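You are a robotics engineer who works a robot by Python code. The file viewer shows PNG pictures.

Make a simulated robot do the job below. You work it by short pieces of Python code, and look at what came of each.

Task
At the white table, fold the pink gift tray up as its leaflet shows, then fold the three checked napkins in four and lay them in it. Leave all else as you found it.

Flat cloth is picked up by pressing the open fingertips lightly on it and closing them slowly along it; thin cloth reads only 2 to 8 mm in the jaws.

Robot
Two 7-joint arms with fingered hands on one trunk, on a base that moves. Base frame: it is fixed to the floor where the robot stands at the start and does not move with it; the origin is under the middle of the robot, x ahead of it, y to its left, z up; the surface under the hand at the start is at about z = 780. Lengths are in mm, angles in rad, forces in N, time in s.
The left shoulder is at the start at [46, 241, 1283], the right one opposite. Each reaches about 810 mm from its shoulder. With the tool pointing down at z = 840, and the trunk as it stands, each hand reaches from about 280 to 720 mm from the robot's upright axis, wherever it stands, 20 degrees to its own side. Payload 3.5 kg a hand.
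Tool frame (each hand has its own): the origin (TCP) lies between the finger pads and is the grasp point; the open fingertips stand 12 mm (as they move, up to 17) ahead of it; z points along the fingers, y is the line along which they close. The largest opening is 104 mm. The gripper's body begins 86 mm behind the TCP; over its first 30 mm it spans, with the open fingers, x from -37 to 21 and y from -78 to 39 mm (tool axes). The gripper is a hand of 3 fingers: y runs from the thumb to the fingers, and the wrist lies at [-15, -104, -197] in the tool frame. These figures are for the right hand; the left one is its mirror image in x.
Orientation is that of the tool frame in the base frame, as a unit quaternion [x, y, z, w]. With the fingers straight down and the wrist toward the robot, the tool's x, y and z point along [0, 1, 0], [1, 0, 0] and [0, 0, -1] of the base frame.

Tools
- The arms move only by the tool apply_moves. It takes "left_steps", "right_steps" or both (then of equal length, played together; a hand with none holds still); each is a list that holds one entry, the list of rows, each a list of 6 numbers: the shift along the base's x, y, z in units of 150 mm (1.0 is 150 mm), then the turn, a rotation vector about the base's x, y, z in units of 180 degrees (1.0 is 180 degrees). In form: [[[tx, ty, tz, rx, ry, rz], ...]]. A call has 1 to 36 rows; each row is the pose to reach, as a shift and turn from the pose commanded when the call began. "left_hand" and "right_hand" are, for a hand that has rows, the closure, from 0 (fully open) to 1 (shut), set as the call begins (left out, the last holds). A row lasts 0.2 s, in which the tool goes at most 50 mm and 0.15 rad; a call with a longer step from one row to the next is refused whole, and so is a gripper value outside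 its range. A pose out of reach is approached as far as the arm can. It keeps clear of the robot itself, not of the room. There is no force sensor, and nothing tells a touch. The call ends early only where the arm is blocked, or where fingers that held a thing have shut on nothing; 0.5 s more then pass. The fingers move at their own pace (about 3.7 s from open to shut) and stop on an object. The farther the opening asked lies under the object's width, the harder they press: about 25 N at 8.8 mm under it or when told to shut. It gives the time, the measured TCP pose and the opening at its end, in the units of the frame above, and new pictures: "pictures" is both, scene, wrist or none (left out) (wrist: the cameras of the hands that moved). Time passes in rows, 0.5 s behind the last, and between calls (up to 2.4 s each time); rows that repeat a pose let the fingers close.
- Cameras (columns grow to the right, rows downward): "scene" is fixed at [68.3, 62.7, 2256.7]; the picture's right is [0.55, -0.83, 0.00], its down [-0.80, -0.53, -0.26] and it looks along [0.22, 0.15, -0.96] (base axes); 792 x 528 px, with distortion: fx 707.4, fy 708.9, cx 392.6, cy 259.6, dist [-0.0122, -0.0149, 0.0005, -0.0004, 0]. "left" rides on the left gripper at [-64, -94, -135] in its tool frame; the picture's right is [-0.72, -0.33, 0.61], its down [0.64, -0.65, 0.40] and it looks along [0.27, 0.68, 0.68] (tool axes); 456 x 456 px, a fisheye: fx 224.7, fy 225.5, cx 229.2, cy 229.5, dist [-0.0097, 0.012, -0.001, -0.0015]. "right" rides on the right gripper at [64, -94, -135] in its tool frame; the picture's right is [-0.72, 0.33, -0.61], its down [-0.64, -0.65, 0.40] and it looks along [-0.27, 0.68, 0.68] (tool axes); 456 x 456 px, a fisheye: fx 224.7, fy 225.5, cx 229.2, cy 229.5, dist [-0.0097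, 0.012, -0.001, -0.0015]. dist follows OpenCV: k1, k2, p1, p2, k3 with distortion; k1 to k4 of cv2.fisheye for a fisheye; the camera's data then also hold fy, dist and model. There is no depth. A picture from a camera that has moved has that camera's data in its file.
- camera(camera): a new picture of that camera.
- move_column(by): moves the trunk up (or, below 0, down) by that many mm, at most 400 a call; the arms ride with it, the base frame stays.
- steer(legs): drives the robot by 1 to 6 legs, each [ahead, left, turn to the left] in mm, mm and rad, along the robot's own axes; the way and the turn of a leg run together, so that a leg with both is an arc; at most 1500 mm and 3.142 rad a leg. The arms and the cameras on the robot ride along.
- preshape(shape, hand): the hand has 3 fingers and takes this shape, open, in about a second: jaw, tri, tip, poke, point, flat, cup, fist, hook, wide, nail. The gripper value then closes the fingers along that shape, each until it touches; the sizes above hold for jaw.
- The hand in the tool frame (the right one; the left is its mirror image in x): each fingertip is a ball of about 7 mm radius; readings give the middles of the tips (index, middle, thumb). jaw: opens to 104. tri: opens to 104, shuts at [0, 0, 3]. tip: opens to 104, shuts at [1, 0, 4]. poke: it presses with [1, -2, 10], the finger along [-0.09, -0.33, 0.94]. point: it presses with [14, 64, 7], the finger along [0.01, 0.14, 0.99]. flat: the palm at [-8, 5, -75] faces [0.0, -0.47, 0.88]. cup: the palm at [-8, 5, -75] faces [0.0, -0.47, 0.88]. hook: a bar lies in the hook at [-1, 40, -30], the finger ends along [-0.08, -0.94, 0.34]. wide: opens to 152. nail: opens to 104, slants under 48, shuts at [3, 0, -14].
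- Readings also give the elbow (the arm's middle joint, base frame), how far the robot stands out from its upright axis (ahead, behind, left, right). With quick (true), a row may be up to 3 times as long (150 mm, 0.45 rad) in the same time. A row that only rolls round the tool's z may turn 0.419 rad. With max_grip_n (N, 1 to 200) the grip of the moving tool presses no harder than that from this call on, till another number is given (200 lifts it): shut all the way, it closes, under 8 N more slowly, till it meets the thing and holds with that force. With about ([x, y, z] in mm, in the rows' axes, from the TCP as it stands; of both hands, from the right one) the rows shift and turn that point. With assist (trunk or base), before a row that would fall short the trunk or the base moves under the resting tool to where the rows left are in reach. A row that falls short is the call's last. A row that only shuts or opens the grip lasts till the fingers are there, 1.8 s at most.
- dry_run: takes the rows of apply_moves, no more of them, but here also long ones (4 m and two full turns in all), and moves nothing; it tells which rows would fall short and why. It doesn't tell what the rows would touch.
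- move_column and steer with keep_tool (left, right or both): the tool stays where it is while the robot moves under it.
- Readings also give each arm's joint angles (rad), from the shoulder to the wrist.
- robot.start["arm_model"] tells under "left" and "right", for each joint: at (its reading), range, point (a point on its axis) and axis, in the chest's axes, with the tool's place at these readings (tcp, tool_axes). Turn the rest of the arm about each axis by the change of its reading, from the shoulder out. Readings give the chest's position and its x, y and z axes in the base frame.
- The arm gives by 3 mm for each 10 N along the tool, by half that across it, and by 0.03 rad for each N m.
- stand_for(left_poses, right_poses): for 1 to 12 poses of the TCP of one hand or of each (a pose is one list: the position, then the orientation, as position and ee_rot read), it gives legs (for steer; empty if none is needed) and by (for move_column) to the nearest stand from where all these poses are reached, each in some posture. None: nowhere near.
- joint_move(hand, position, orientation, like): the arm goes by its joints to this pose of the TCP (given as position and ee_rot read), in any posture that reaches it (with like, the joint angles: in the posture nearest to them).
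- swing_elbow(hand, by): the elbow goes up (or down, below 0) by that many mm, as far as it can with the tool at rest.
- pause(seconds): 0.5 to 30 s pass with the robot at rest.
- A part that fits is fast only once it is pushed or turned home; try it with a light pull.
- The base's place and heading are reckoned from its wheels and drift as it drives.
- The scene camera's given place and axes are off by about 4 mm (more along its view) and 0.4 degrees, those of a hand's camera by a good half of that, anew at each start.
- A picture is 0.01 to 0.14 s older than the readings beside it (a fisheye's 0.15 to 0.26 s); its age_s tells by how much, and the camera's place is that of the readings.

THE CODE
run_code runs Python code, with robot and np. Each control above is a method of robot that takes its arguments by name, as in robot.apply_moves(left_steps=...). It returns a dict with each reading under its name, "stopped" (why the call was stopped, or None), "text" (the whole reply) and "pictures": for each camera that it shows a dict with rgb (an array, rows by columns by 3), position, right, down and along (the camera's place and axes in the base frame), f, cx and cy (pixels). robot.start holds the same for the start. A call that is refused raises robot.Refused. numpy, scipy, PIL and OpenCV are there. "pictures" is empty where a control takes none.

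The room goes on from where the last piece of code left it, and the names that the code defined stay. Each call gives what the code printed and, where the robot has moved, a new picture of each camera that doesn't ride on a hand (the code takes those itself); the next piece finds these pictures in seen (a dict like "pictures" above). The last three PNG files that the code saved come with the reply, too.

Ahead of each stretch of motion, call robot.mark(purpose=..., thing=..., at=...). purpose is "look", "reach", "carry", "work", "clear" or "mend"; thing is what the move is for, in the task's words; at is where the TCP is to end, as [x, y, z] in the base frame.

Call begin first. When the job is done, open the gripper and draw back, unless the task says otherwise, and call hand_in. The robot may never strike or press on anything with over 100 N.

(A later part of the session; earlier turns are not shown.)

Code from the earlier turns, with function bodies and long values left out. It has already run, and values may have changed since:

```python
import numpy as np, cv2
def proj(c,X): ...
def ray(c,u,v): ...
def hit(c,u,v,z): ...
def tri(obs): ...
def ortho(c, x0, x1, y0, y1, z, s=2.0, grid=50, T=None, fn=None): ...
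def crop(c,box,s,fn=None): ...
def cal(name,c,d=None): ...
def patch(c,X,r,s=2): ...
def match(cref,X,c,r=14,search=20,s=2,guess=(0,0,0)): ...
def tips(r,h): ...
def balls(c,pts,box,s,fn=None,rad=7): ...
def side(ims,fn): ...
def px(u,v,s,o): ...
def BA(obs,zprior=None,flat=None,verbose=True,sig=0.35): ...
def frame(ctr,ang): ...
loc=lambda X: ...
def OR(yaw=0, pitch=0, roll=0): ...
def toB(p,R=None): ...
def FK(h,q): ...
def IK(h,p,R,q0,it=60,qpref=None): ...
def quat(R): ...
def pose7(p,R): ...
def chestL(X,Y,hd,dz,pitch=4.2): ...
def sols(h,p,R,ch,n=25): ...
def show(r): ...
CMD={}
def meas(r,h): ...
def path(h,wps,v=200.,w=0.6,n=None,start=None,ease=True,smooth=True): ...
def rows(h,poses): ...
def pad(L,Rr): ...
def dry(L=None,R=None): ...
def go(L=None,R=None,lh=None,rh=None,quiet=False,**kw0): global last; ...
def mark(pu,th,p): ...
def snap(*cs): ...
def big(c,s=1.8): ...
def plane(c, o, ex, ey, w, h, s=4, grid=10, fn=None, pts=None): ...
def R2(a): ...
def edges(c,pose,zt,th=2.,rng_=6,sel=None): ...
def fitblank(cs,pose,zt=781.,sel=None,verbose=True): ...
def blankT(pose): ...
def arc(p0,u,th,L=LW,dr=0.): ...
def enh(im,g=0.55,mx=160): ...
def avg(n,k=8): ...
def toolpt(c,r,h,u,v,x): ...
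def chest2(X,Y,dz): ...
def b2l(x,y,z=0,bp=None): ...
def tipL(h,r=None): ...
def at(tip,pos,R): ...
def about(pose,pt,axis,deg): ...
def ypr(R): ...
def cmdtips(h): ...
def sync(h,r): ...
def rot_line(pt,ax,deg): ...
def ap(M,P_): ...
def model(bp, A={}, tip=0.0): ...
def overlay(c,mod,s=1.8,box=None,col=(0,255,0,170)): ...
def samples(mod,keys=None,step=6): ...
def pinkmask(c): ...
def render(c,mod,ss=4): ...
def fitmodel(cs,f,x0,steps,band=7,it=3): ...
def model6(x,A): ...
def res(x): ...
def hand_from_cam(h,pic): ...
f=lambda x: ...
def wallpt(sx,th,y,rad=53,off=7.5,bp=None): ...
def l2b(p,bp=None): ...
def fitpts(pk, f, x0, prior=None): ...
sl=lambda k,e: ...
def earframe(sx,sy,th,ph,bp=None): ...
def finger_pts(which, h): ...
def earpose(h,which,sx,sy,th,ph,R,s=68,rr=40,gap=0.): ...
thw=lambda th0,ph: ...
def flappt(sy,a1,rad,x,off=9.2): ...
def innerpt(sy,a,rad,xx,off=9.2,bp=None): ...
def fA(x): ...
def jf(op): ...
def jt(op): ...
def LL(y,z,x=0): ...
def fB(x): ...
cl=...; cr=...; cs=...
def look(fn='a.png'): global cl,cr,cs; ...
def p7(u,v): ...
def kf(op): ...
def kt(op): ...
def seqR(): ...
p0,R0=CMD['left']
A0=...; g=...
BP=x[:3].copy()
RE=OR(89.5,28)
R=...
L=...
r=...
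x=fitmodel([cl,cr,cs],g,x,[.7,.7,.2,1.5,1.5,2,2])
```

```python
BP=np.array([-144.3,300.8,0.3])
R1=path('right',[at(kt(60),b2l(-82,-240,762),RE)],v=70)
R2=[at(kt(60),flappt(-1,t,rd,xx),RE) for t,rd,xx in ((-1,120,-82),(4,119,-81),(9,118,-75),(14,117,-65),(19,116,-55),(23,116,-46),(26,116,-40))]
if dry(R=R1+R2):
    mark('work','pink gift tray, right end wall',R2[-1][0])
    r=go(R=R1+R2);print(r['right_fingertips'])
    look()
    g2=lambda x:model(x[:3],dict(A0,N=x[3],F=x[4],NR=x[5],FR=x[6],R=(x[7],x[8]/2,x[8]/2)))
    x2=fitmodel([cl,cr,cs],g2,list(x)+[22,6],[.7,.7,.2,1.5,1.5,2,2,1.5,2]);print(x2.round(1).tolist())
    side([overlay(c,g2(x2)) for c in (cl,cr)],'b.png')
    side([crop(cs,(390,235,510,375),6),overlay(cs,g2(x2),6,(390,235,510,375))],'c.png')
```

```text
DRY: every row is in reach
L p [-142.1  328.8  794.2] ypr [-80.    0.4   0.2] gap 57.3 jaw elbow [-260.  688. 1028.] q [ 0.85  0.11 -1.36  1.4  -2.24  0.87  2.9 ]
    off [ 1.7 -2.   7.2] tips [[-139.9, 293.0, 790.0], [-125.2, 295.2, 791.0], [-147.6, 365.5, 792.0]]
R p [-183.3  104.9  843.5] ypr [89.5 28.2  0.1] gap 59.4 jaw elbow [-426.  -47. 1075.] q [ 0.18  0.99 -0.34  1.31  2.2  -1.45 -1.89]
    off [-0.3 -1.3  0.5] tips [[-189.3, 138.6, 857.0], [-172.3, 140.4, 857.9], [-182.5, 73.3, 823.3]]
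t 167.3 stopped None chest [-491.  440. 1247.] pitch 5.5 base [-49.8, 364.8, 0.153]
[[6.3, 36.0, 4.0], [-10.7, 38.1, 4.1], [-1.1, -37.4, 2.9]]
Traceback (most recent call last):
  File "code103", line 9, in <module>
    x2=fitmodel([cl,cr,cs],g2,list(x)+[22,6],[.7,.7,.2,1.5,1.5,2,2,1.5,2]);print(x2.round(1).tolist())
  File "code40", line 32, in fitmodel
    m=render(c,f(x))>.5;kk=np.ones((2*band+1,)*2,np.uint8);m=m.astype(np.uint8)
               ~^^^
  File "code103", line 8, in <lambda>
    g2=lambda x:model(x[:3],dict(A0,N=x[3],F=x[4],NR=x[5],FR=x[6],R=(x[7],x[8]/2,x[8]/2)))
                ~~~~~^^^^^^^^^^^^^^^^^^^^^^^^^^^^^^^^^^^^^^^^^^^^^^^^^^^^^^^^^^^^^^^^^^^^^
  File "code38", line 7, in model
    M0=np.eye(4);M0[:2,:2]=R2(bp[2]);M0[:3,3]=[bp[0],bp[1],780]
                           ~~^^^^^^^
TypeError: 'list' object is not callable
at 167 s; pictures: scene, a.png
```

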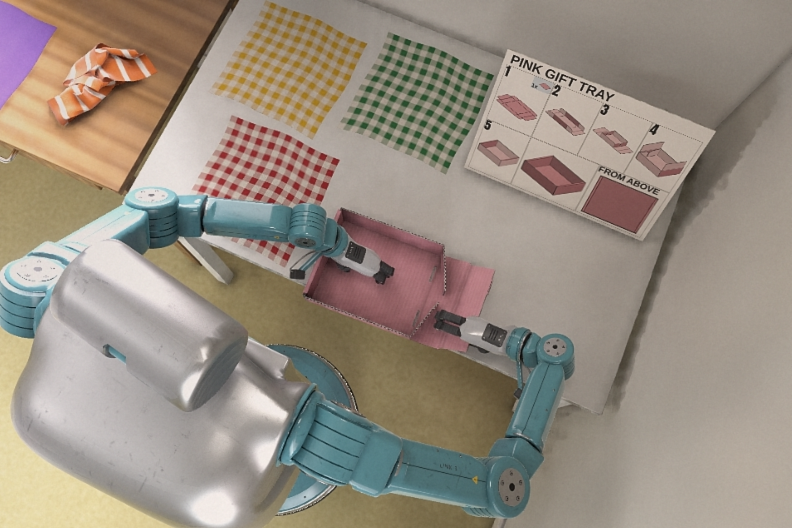

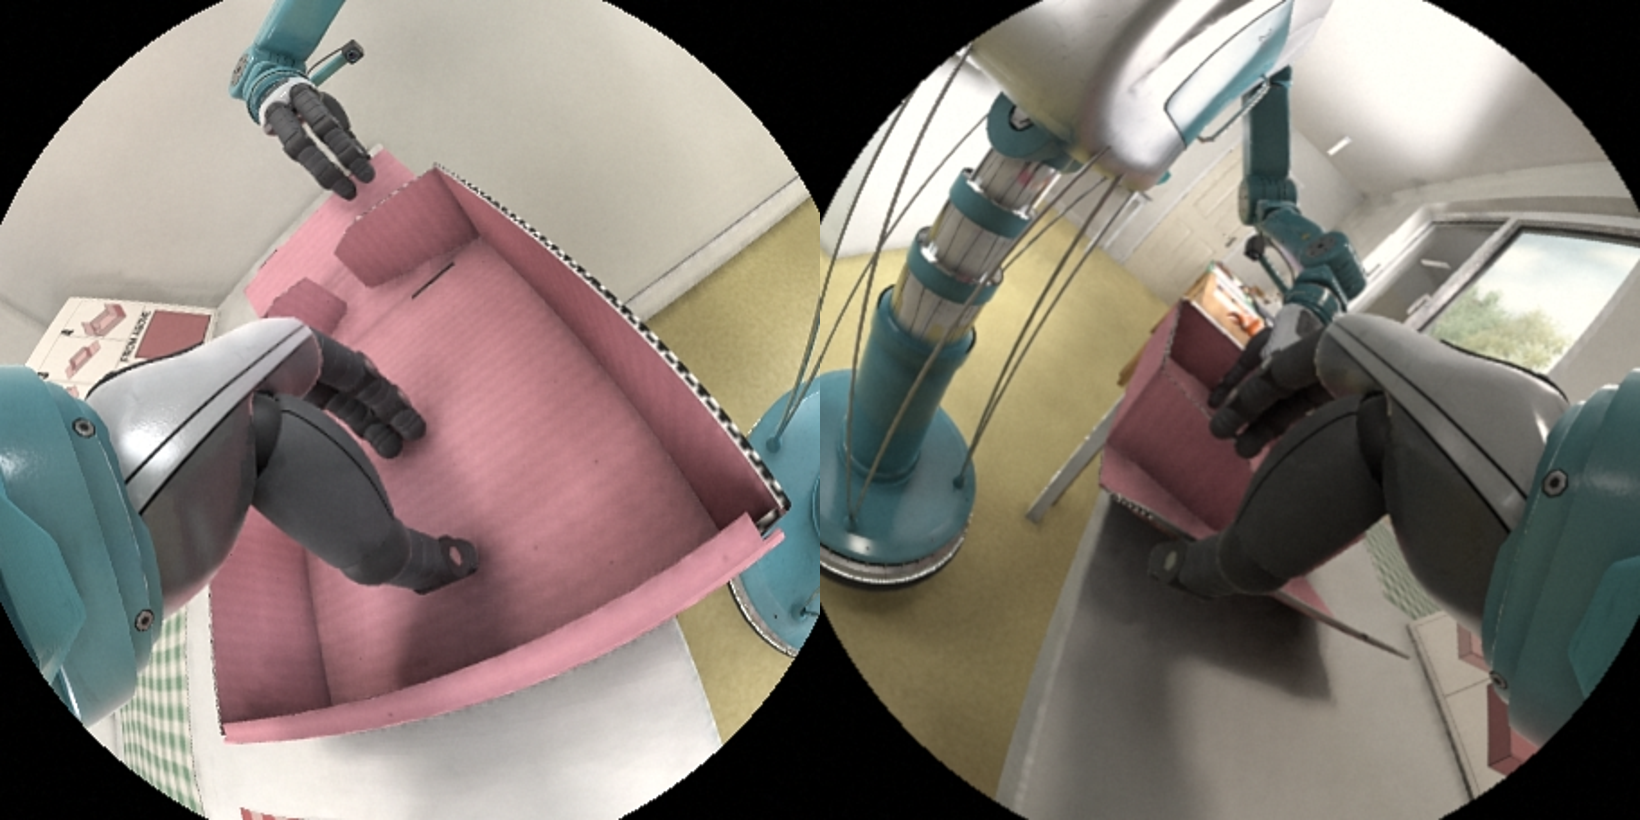

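```python
def R2(d):
    t=np.radians(d);return np.array([[np.cos(t),-np.sin(t)],[np.sin(t),np.cos(t)]])
g2=lambda x:model(x[:3],dict(A0,N=x[3],F=x[4],NR=x[5],FR=x[6],R=(x[7],x[8]/2,x[8]/2)))
x2=np.array([-141,302,6,87,85,70,67,18,14.])
for k in range(2): x2=fitmodel([cl,cr,cs],g2,x2,[.7,.7,.3,1.5,1.5,2,2,1.5,2])
print(x2.round(1).tolist())
side([overlay(c,g2(x2)) for c in (cl,cr)],'b.png')
side([crop(cs,(390,235,510,375),6),overlay(cs,g2(x2),6,(390,235,510,375))],'c.png')
```

```text
[-139.1, 304.3, 4.7, 88.7, 82.3, 42.7, 144.7, 19.6, 18.7]
at 167 s; pictures: b.png, c.png
```

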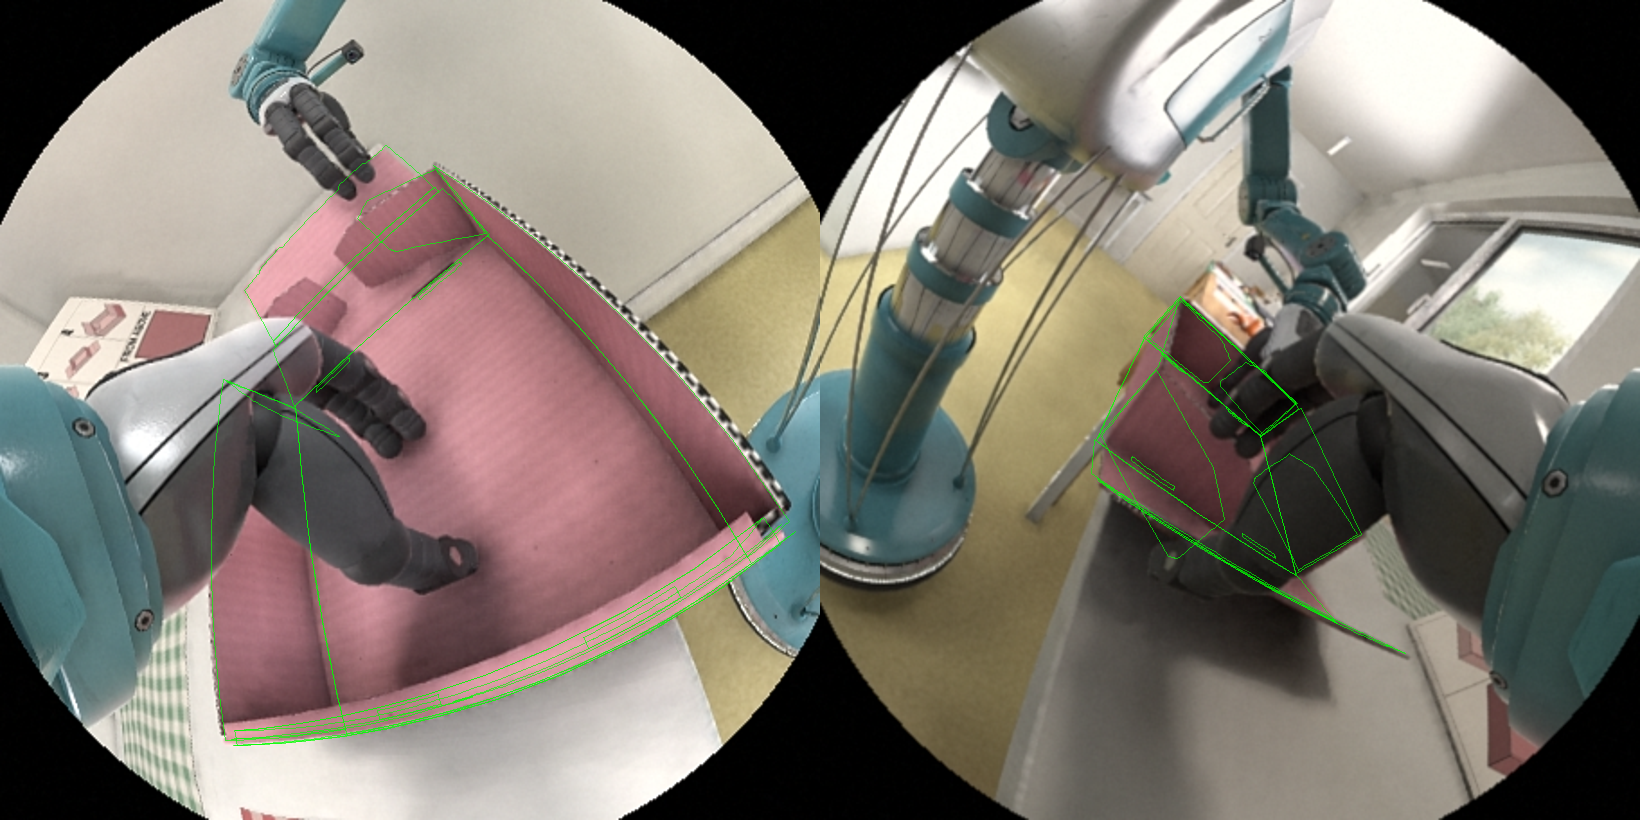

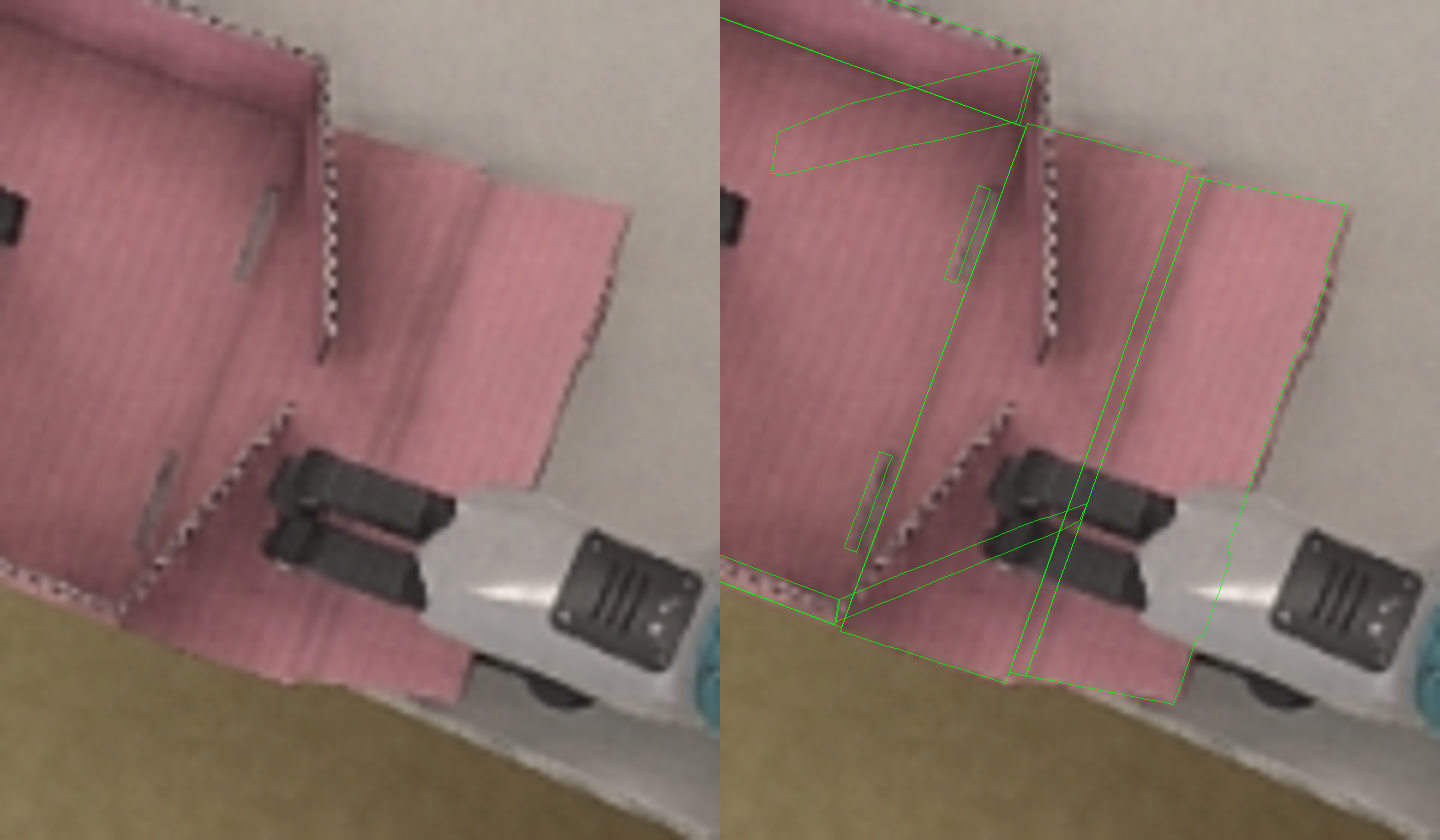

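```python
BP=np.array([-139.1,304.3,4.7])
print(l2b(CMD['right'][0]+CMD['right'][1]@kt(60)))
Rr=path('right',[at(kt(80),b2l(-61,-243,806),OR(91,27)),at(kt(80),b2l(-35,-253,798),OR(93,25)),at(kt(80),b2l(0,-253,797),OR(94.7,22))],v=70,w=.4)
def tipT(a1,b,xx=0): return innerpt(-1,(a1,b/2,b/2),62,xx,off=0)
c80=np.array([-0.2,-40.3,-17.4])
S=[at(c80,tipT(a,b),OR(94.7,p)) for a,b,p in ((20,15,5),(28,16,-5.6),(36,17,-15.6),(44,18,-25))]
print([l2b(p+Q@kf(80)).round(0).tolist() for p,Q in Rr+S])
if dry(R=Rr+S):
    mark('mend','pink gift tray, right ears and end wall',Rr[-1][0])
    r=go(R=Rr,rh=1-80/104);print(r['right_fingertips'])
    look()
    g2=lambda x:model(x[:3],dict(A0,N=x[3],F=x[4],NR=70,FR=67,R=(x[5],x[6]/2,x[6]/2)))
    x2=np.array([-139.1,304.3,4.7,87,85,12,9.])
    for k in range(2): x2=fitmodel([cl,cr,cs],g2,x2,[.7,.7,.3,1.5,1.5,1.5,2])
    print(x2.round(1).tolist())
    side([overlay(c,g2(x2)) for c in (cl,cr)],'b.png')
    side([crop(cs,(390,235,510,375),6),overlay(cs,g2(x2),6,(390,235,510,375))],'c.png')
```

```text
[ -62.71239782 -225.6195715   822.5821478 ]
[[-54.0, -154.0, 855.0], [-52.0, -160.0, 846.0], [-41.0, -164.0, 840.0], [-28.0, -167.0, 837.0], [-17.0, -167.0, 834.0], [-4.0, -166.0, 832.0], [2.0, -165.0, 832.0], [2.0, -145.0, 827.0], [2.0, -139.0, 827.0], [2.0, -133.0, 827.0], [2.0, -126.0, 828.0]]
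DRY: every row is in reach
L p [-142.2  328.8  794.2] ypr [-80.1   0.4   0.2] gap 57.3 jaw elbow [-261.  687. 1028.] q [ 0.85  0.11 -1.36  1.4  -2.24  0.87  2.9 ]
    off [ 1.6 -2.   7.2] tips [[-140.1, 293.0, 790.0], [-125.4, 295.2, 791.0], [-147.6, 365.5, 792.0]]
R p [-122.2   94.2  819.2] ypr [94.5 21.9  0.1] gap 78.5 jaw elbow [-347.   -9. 1062.] q [ 0.57  0.81 -0.5   0.93  1.95 -1.62 -1.96]
    off [-0.1 -1.   1.5] tips [[-132.0, 138.8, 833.7], [-115.2, 140.3, 833.4], [-120.0, 50.5, 797.9]]
t 169.2 stopped None chest [-491.  440. 1247.] pitch 5.5 base [-49.8, 364.8, 0.153]
[[6.3, 47.4, 3.5], [-10.6, 47.4, 3.8], [1.1, -48.5, 3.4]]
[-137.2, 304.3, 4.6, 86.7, 85.2, 3.7, 1.5]
at 169 s; pictures: scene, a.png, b.png, c.png
```

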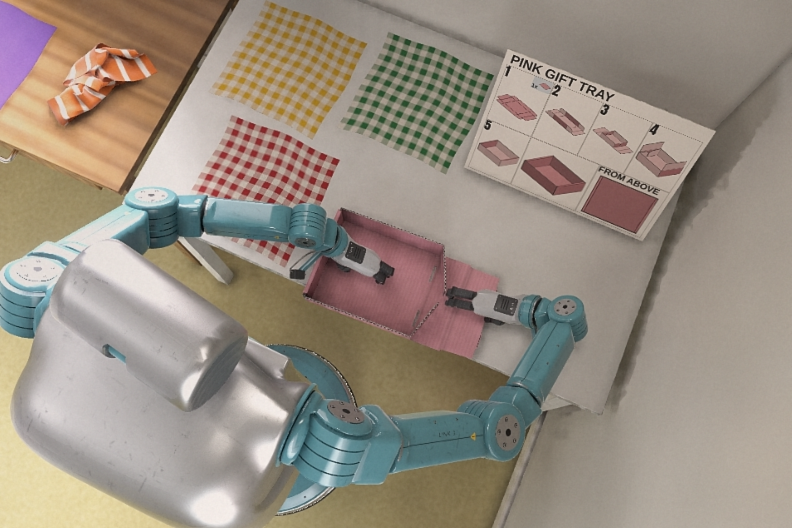

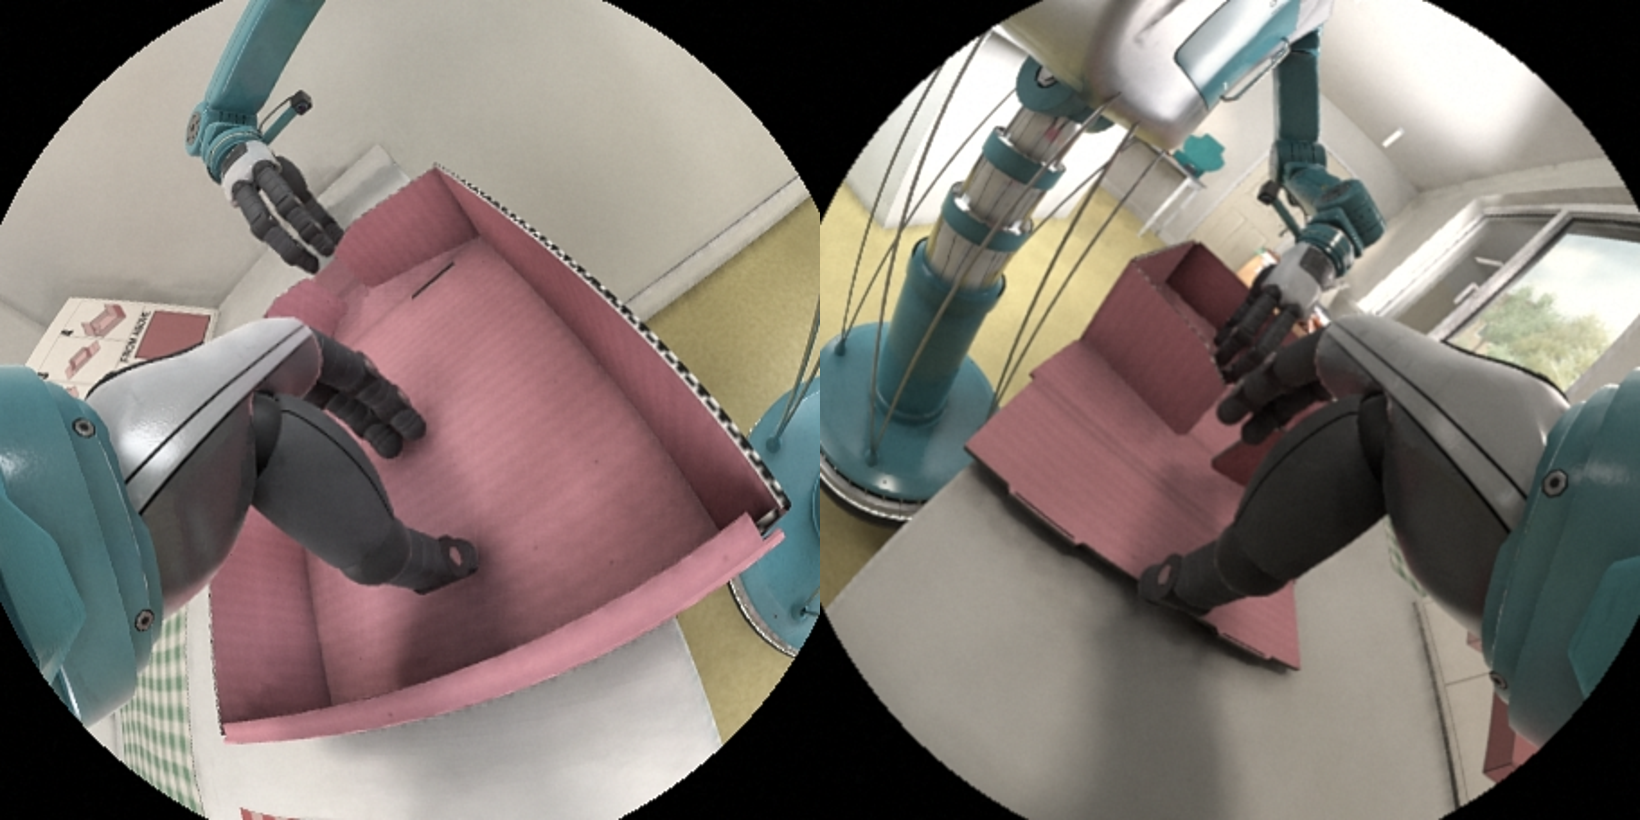

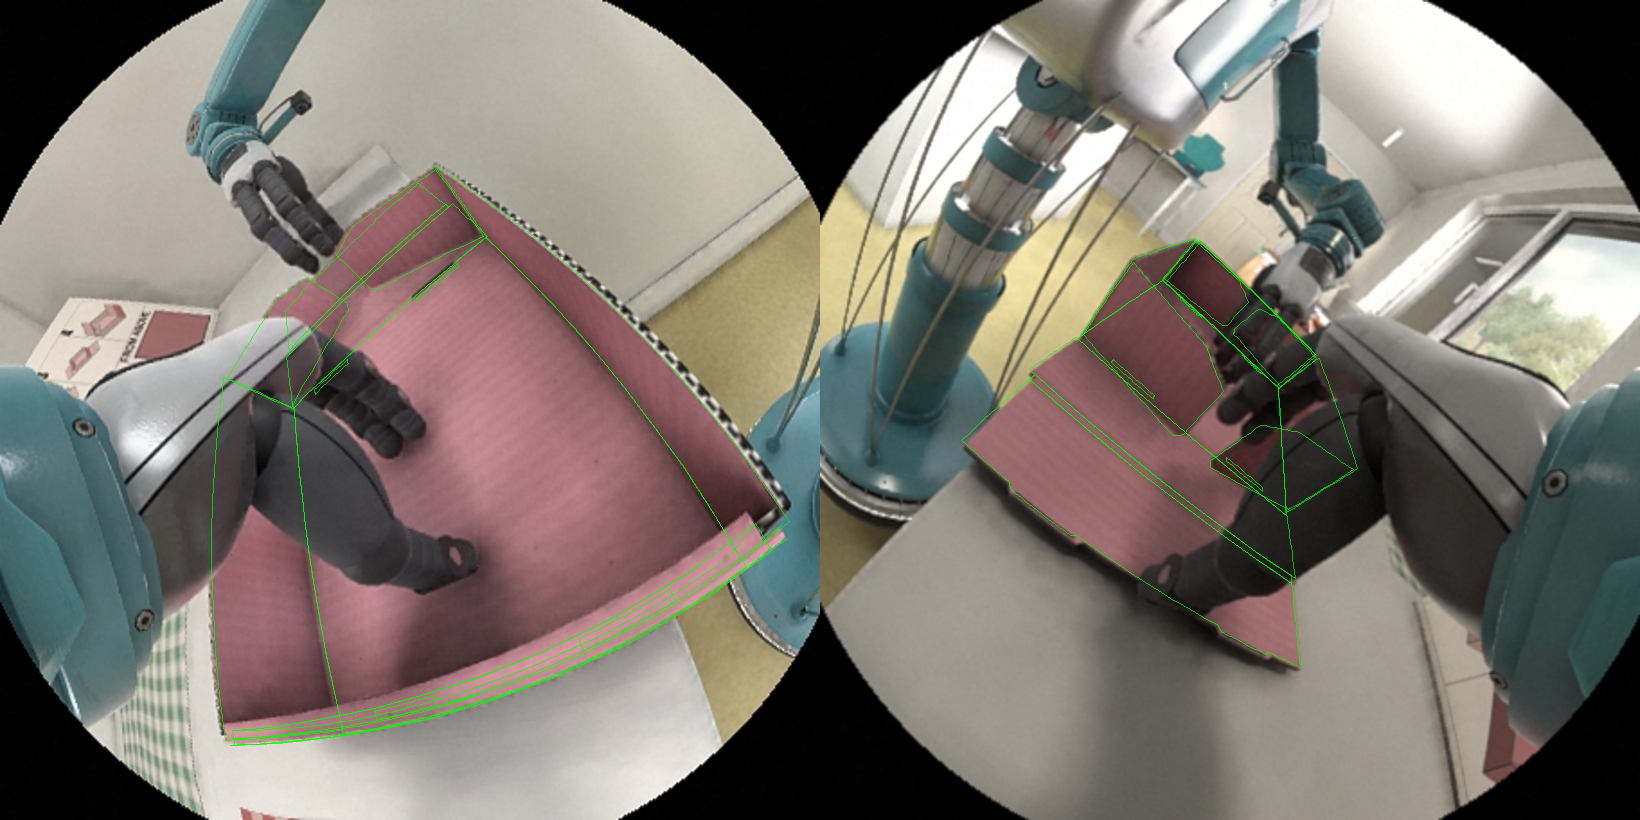

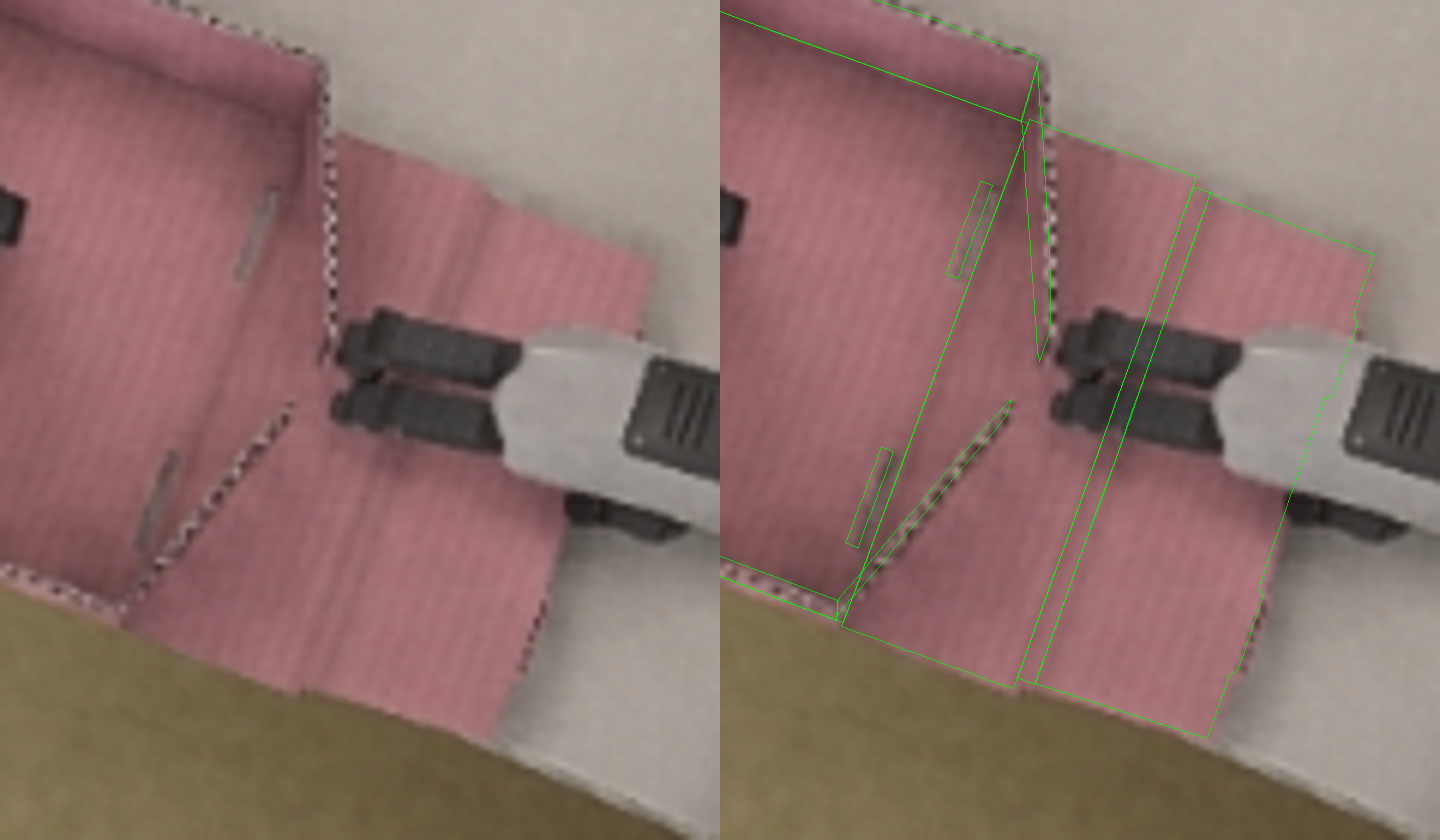

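```python
BP=np.array([-137.8,304.3,4.6])
Rr=[at(kt(80),b2l(0,y,z),OR(94.6,p)) for y,z,p in ((-259,798,24),(-265,795,27),(-265,790,29),(-263,789,30))]
if dry(R=Rr):
    mark('mend','pink gift tray, right end wall',Rr[-1][0])
    r=go(R=Rr);print(r['right_fingertips'])
    look()
    for k in range(2): x2=fitmodel([cl,cr,cs],g2,x2,[.7,.7,.3,1.5,1.5,1.5,2])
    print(x2.round(1).tolist(), l2b(g2(x2)['Ri'][5]))
    side([overlay(c,g2(x2)) for c in (cl,cr)],'b.png')
    side([crop(cr,(70,200,280,390),4),overlay(cr,g2(x2),4,(70,200,280,390))],'c.png')
```

```text
DRY: every row is in reach
L p [-142.2  328.8  794.2] ypr [-80.1   0.4   0.2] gap 57.3 jaw elbow [-261.  687. 1028.] q [ 0.85  0.11 -1.36  1.4  -2.24  0.87  2.9 ]
    off [ 1.6 -2.   7.2] tips [[-140.1, 293.0, 790.0], [-125.4, 295.2, 791.0], [-147.6, 365.5, 792.0]]
R p [-120.2   81.9  816.8] ypr [94.9 29.9 -0. ] gap 78.5 jaw elbow [-301.   20. 1068.] q [ 0.75  0.69 -0.53  0.47  1.93 -1.82 -2.2 ]
    off [-0.1 -0.   1.3] tips [[-130.2, 124.0, 837.4], [-113.4, 125.6, 837.1], [-117.9, 41.6, 789.7]]
t 170.5 stopped None chest [-491.  440. 1247.] pitch 5.5 base [-49.8, 364.8, 0.153]
[[6.3, 47.4, 3.5], [-10.6, 47.4, 3.8], [1.1, -48.5, 3.4]]
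[-137.4, 304.3, 4.5, 86.8, 84.9, 2.3, 3.9] [  36.0088084  -249.68554005  789.74425811]
at 170 s; pictures: scene, a.png, b.png, c.png
```

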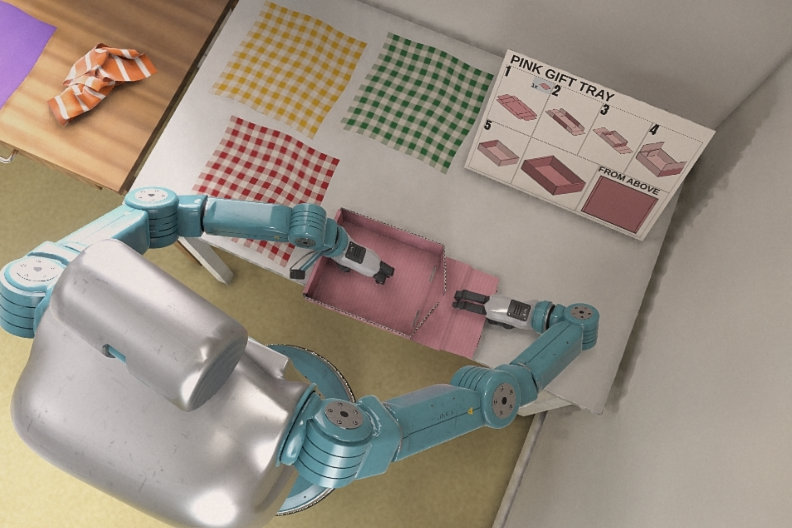

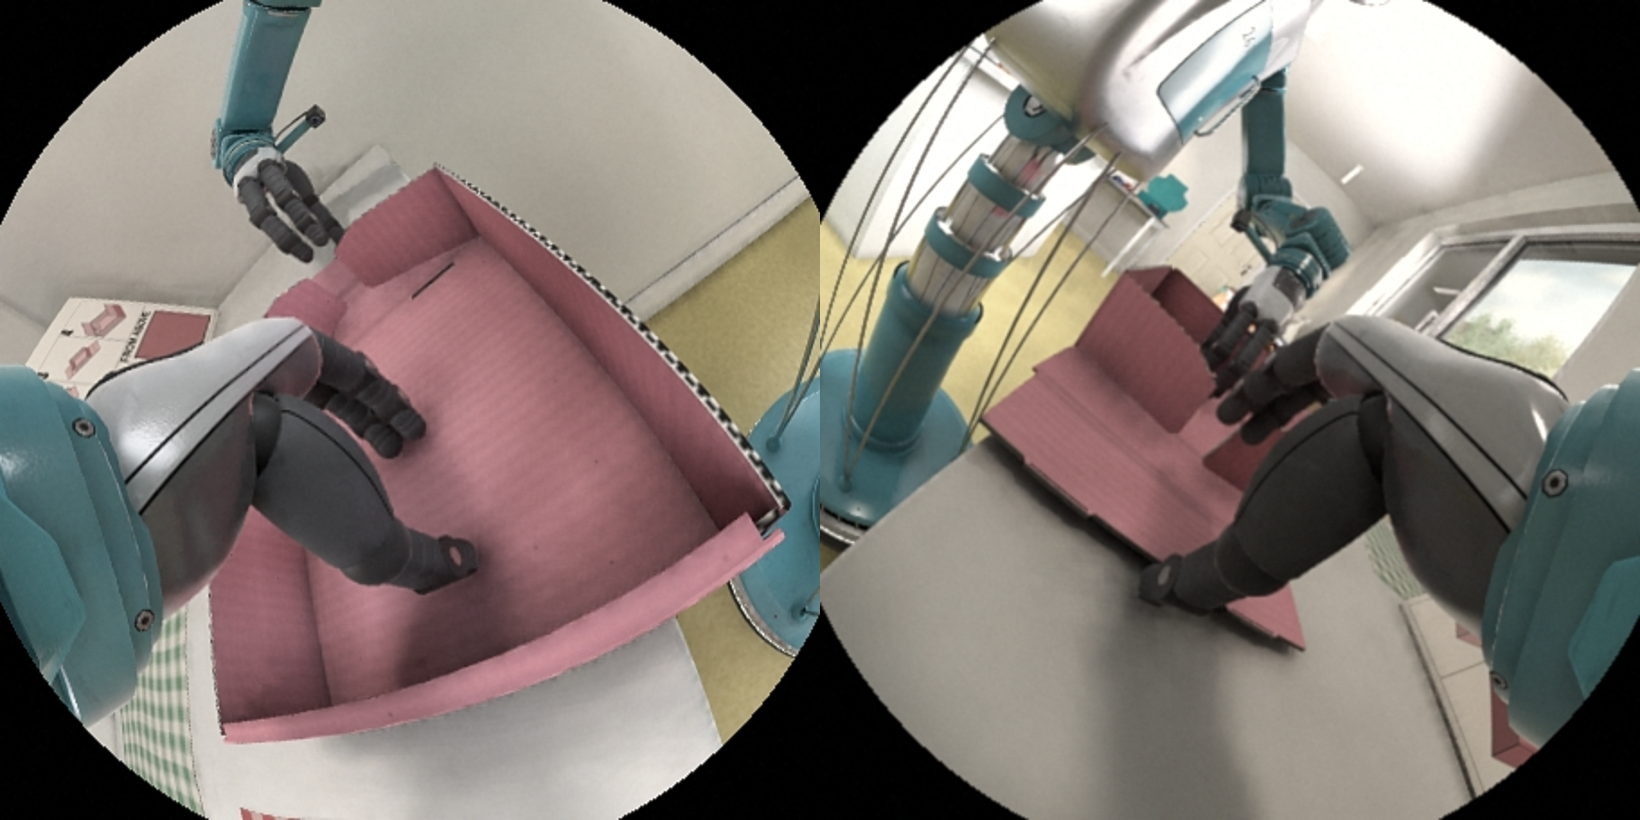

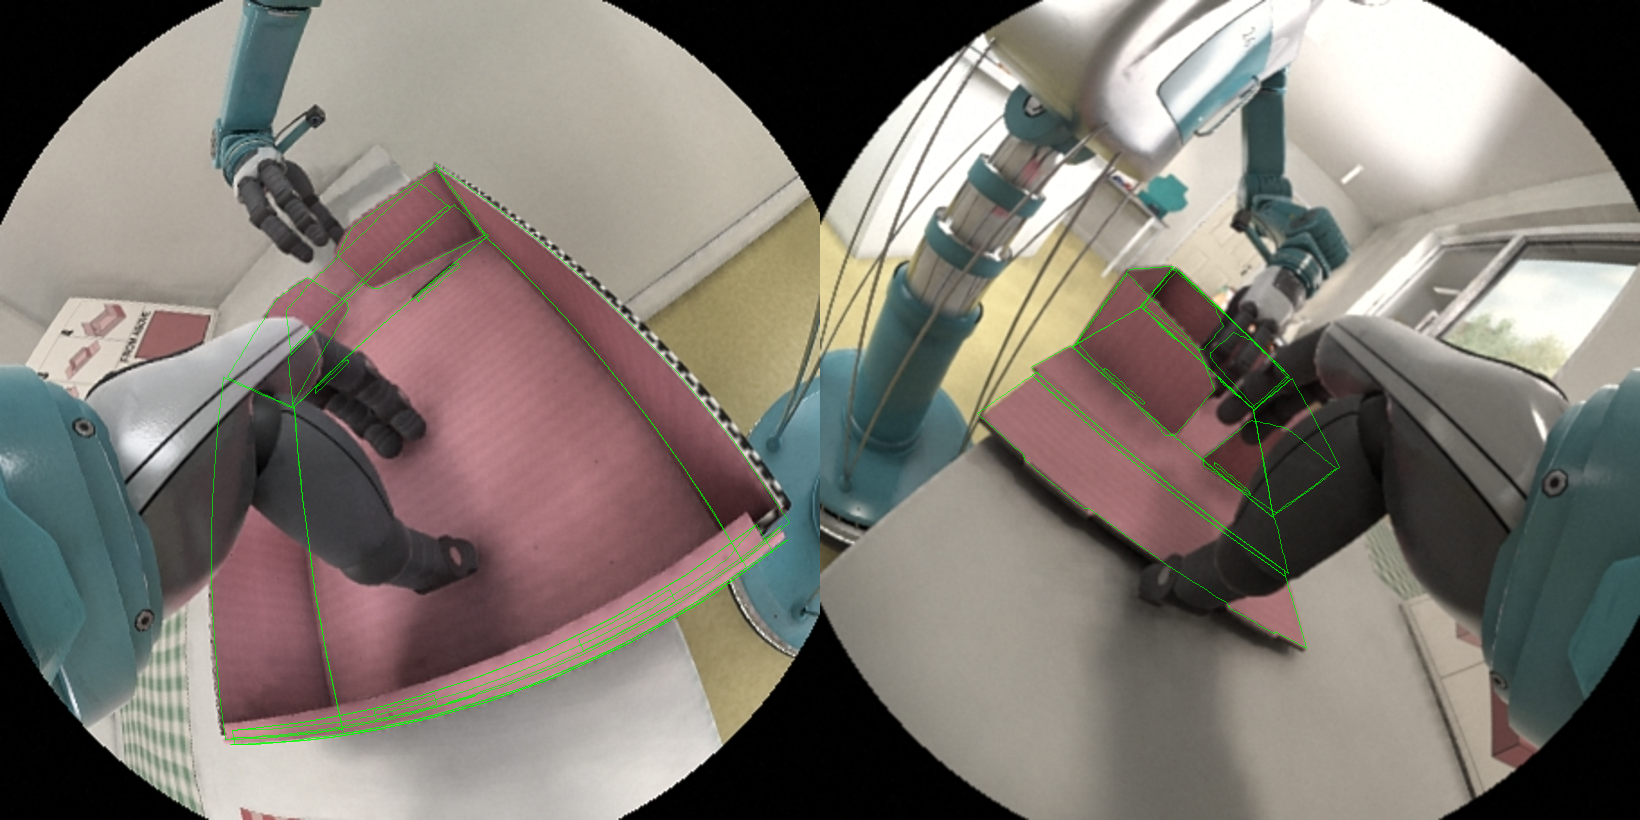

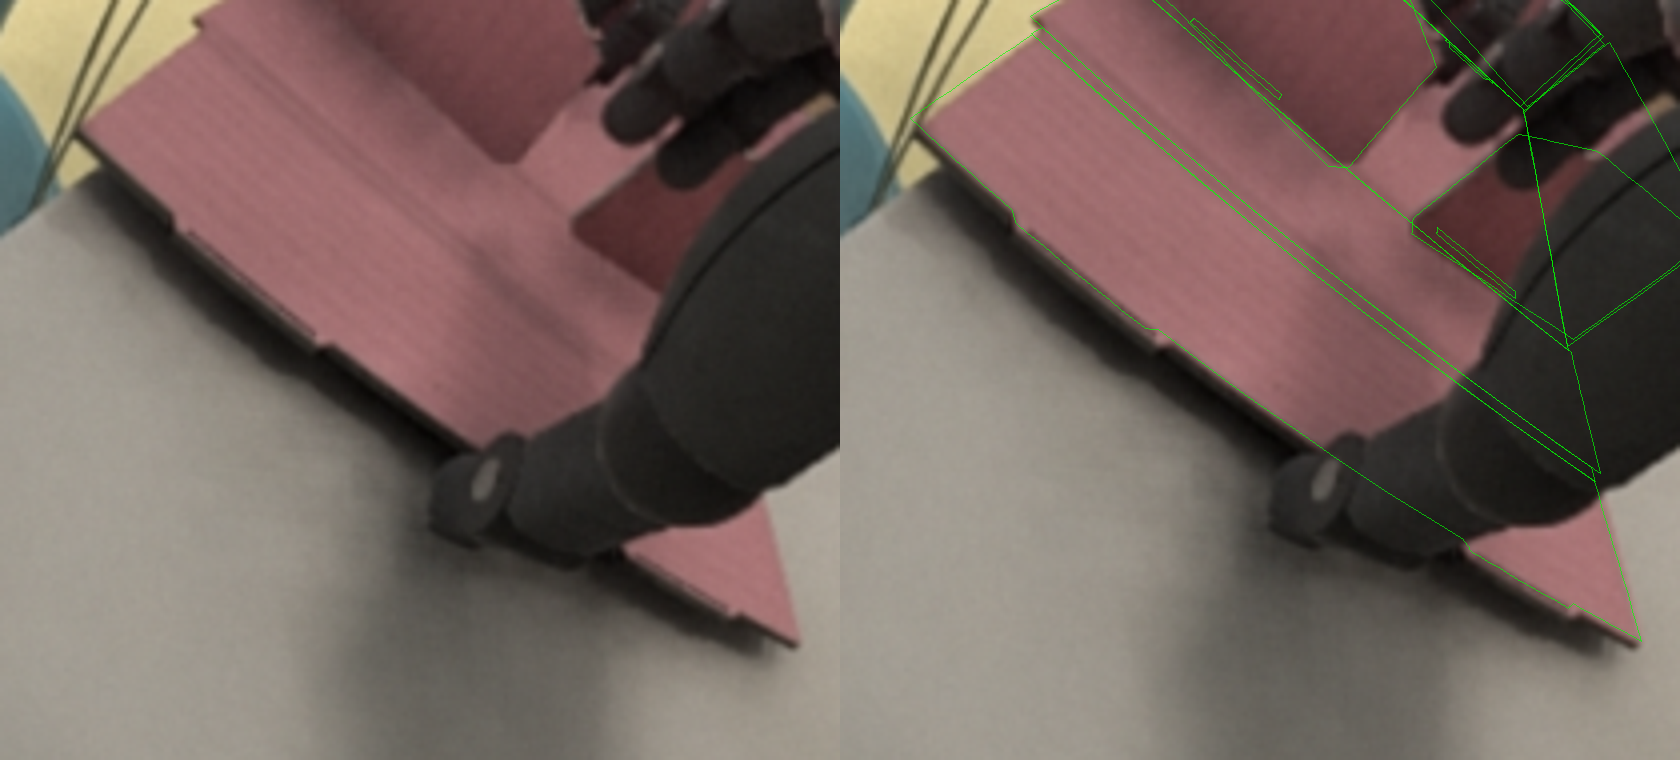

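```python
Rr=[at(kt(80),b2l(0,y,z),OR(94.6,p)) for y,z,p in ((-260,786,30),(-255,785.5,30),(-252.5,787,30),(-251,794,30),(-248.5,803,30),(-244.5,812,30),(-240,815,30))]
if dry(R=Rr):
    mark('work','pink gift tray, right end wall',Rr[-1][0])
    r=go(R=Rr);print(r['right_fingertips'])
    look()
    x2[5:]=[5,25]
    for k in range(2): x2=fitmodel([cl,cr,cs],g2,x2,[.7,.7,.3,1.5,1.5,1.5,2])
    print(x2.round(1).tolist(), l2b(g2(x2)['Ri'][5],x2),l2b(loc(tips(r,'right'))[2],x2))
    side([overlay(c,g2(x2)) for c in (cl,cr)],'b.png')
```

```text
DRY: every row is in reach
L p [-142.8  328.8  794.1] ypr [-80.1   0.4   0.1] gap 57.7 jaw elbow [-261.  688. 1028.] q [ 0.85  0.11 -1.36  1.4  -2.24  0.87  2.9 ]
    off [ 1.  -2.   7.1] tips [[-142.5, 293.4, 790.7], [-126.0, 295.1, 790.8], [-148.4, 366.6, 790.0]]
R p [-121.5  100.8  842.7] ypr [94.8 29.3 -0. ] gap 82.0 jaw elbow [-340.   -4. 1061.] q [ 0.59  0.78 -0.45  0.87  2.01 -1.72 -1.97]
    off [ 0.5 -4.   1.2] tips [[-131.4, 143.2, 862.8], [-114.5, 144.8, 862.6], [-117.0, 55.9, 815.0]]
t 172.3 stopped None chest [-491.  440. 1247.] pitch 5.5 base [-49.8, 364.7, 0.153]
[[6.3, 47.4, 3.5], [-10.6, 47.4, 3.8], [-0.7, -52.9, 2.1]]
[-138.8, 306.1, 5.0, 87.8, 84.3, 9.9, 9.9] [  36.         -245.17097508  813.57818939] [-4.28197628e-04 -2.51120162e+02  8.15001748e+02]
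at 172 s; pictures: scene, a.png, b.png
```

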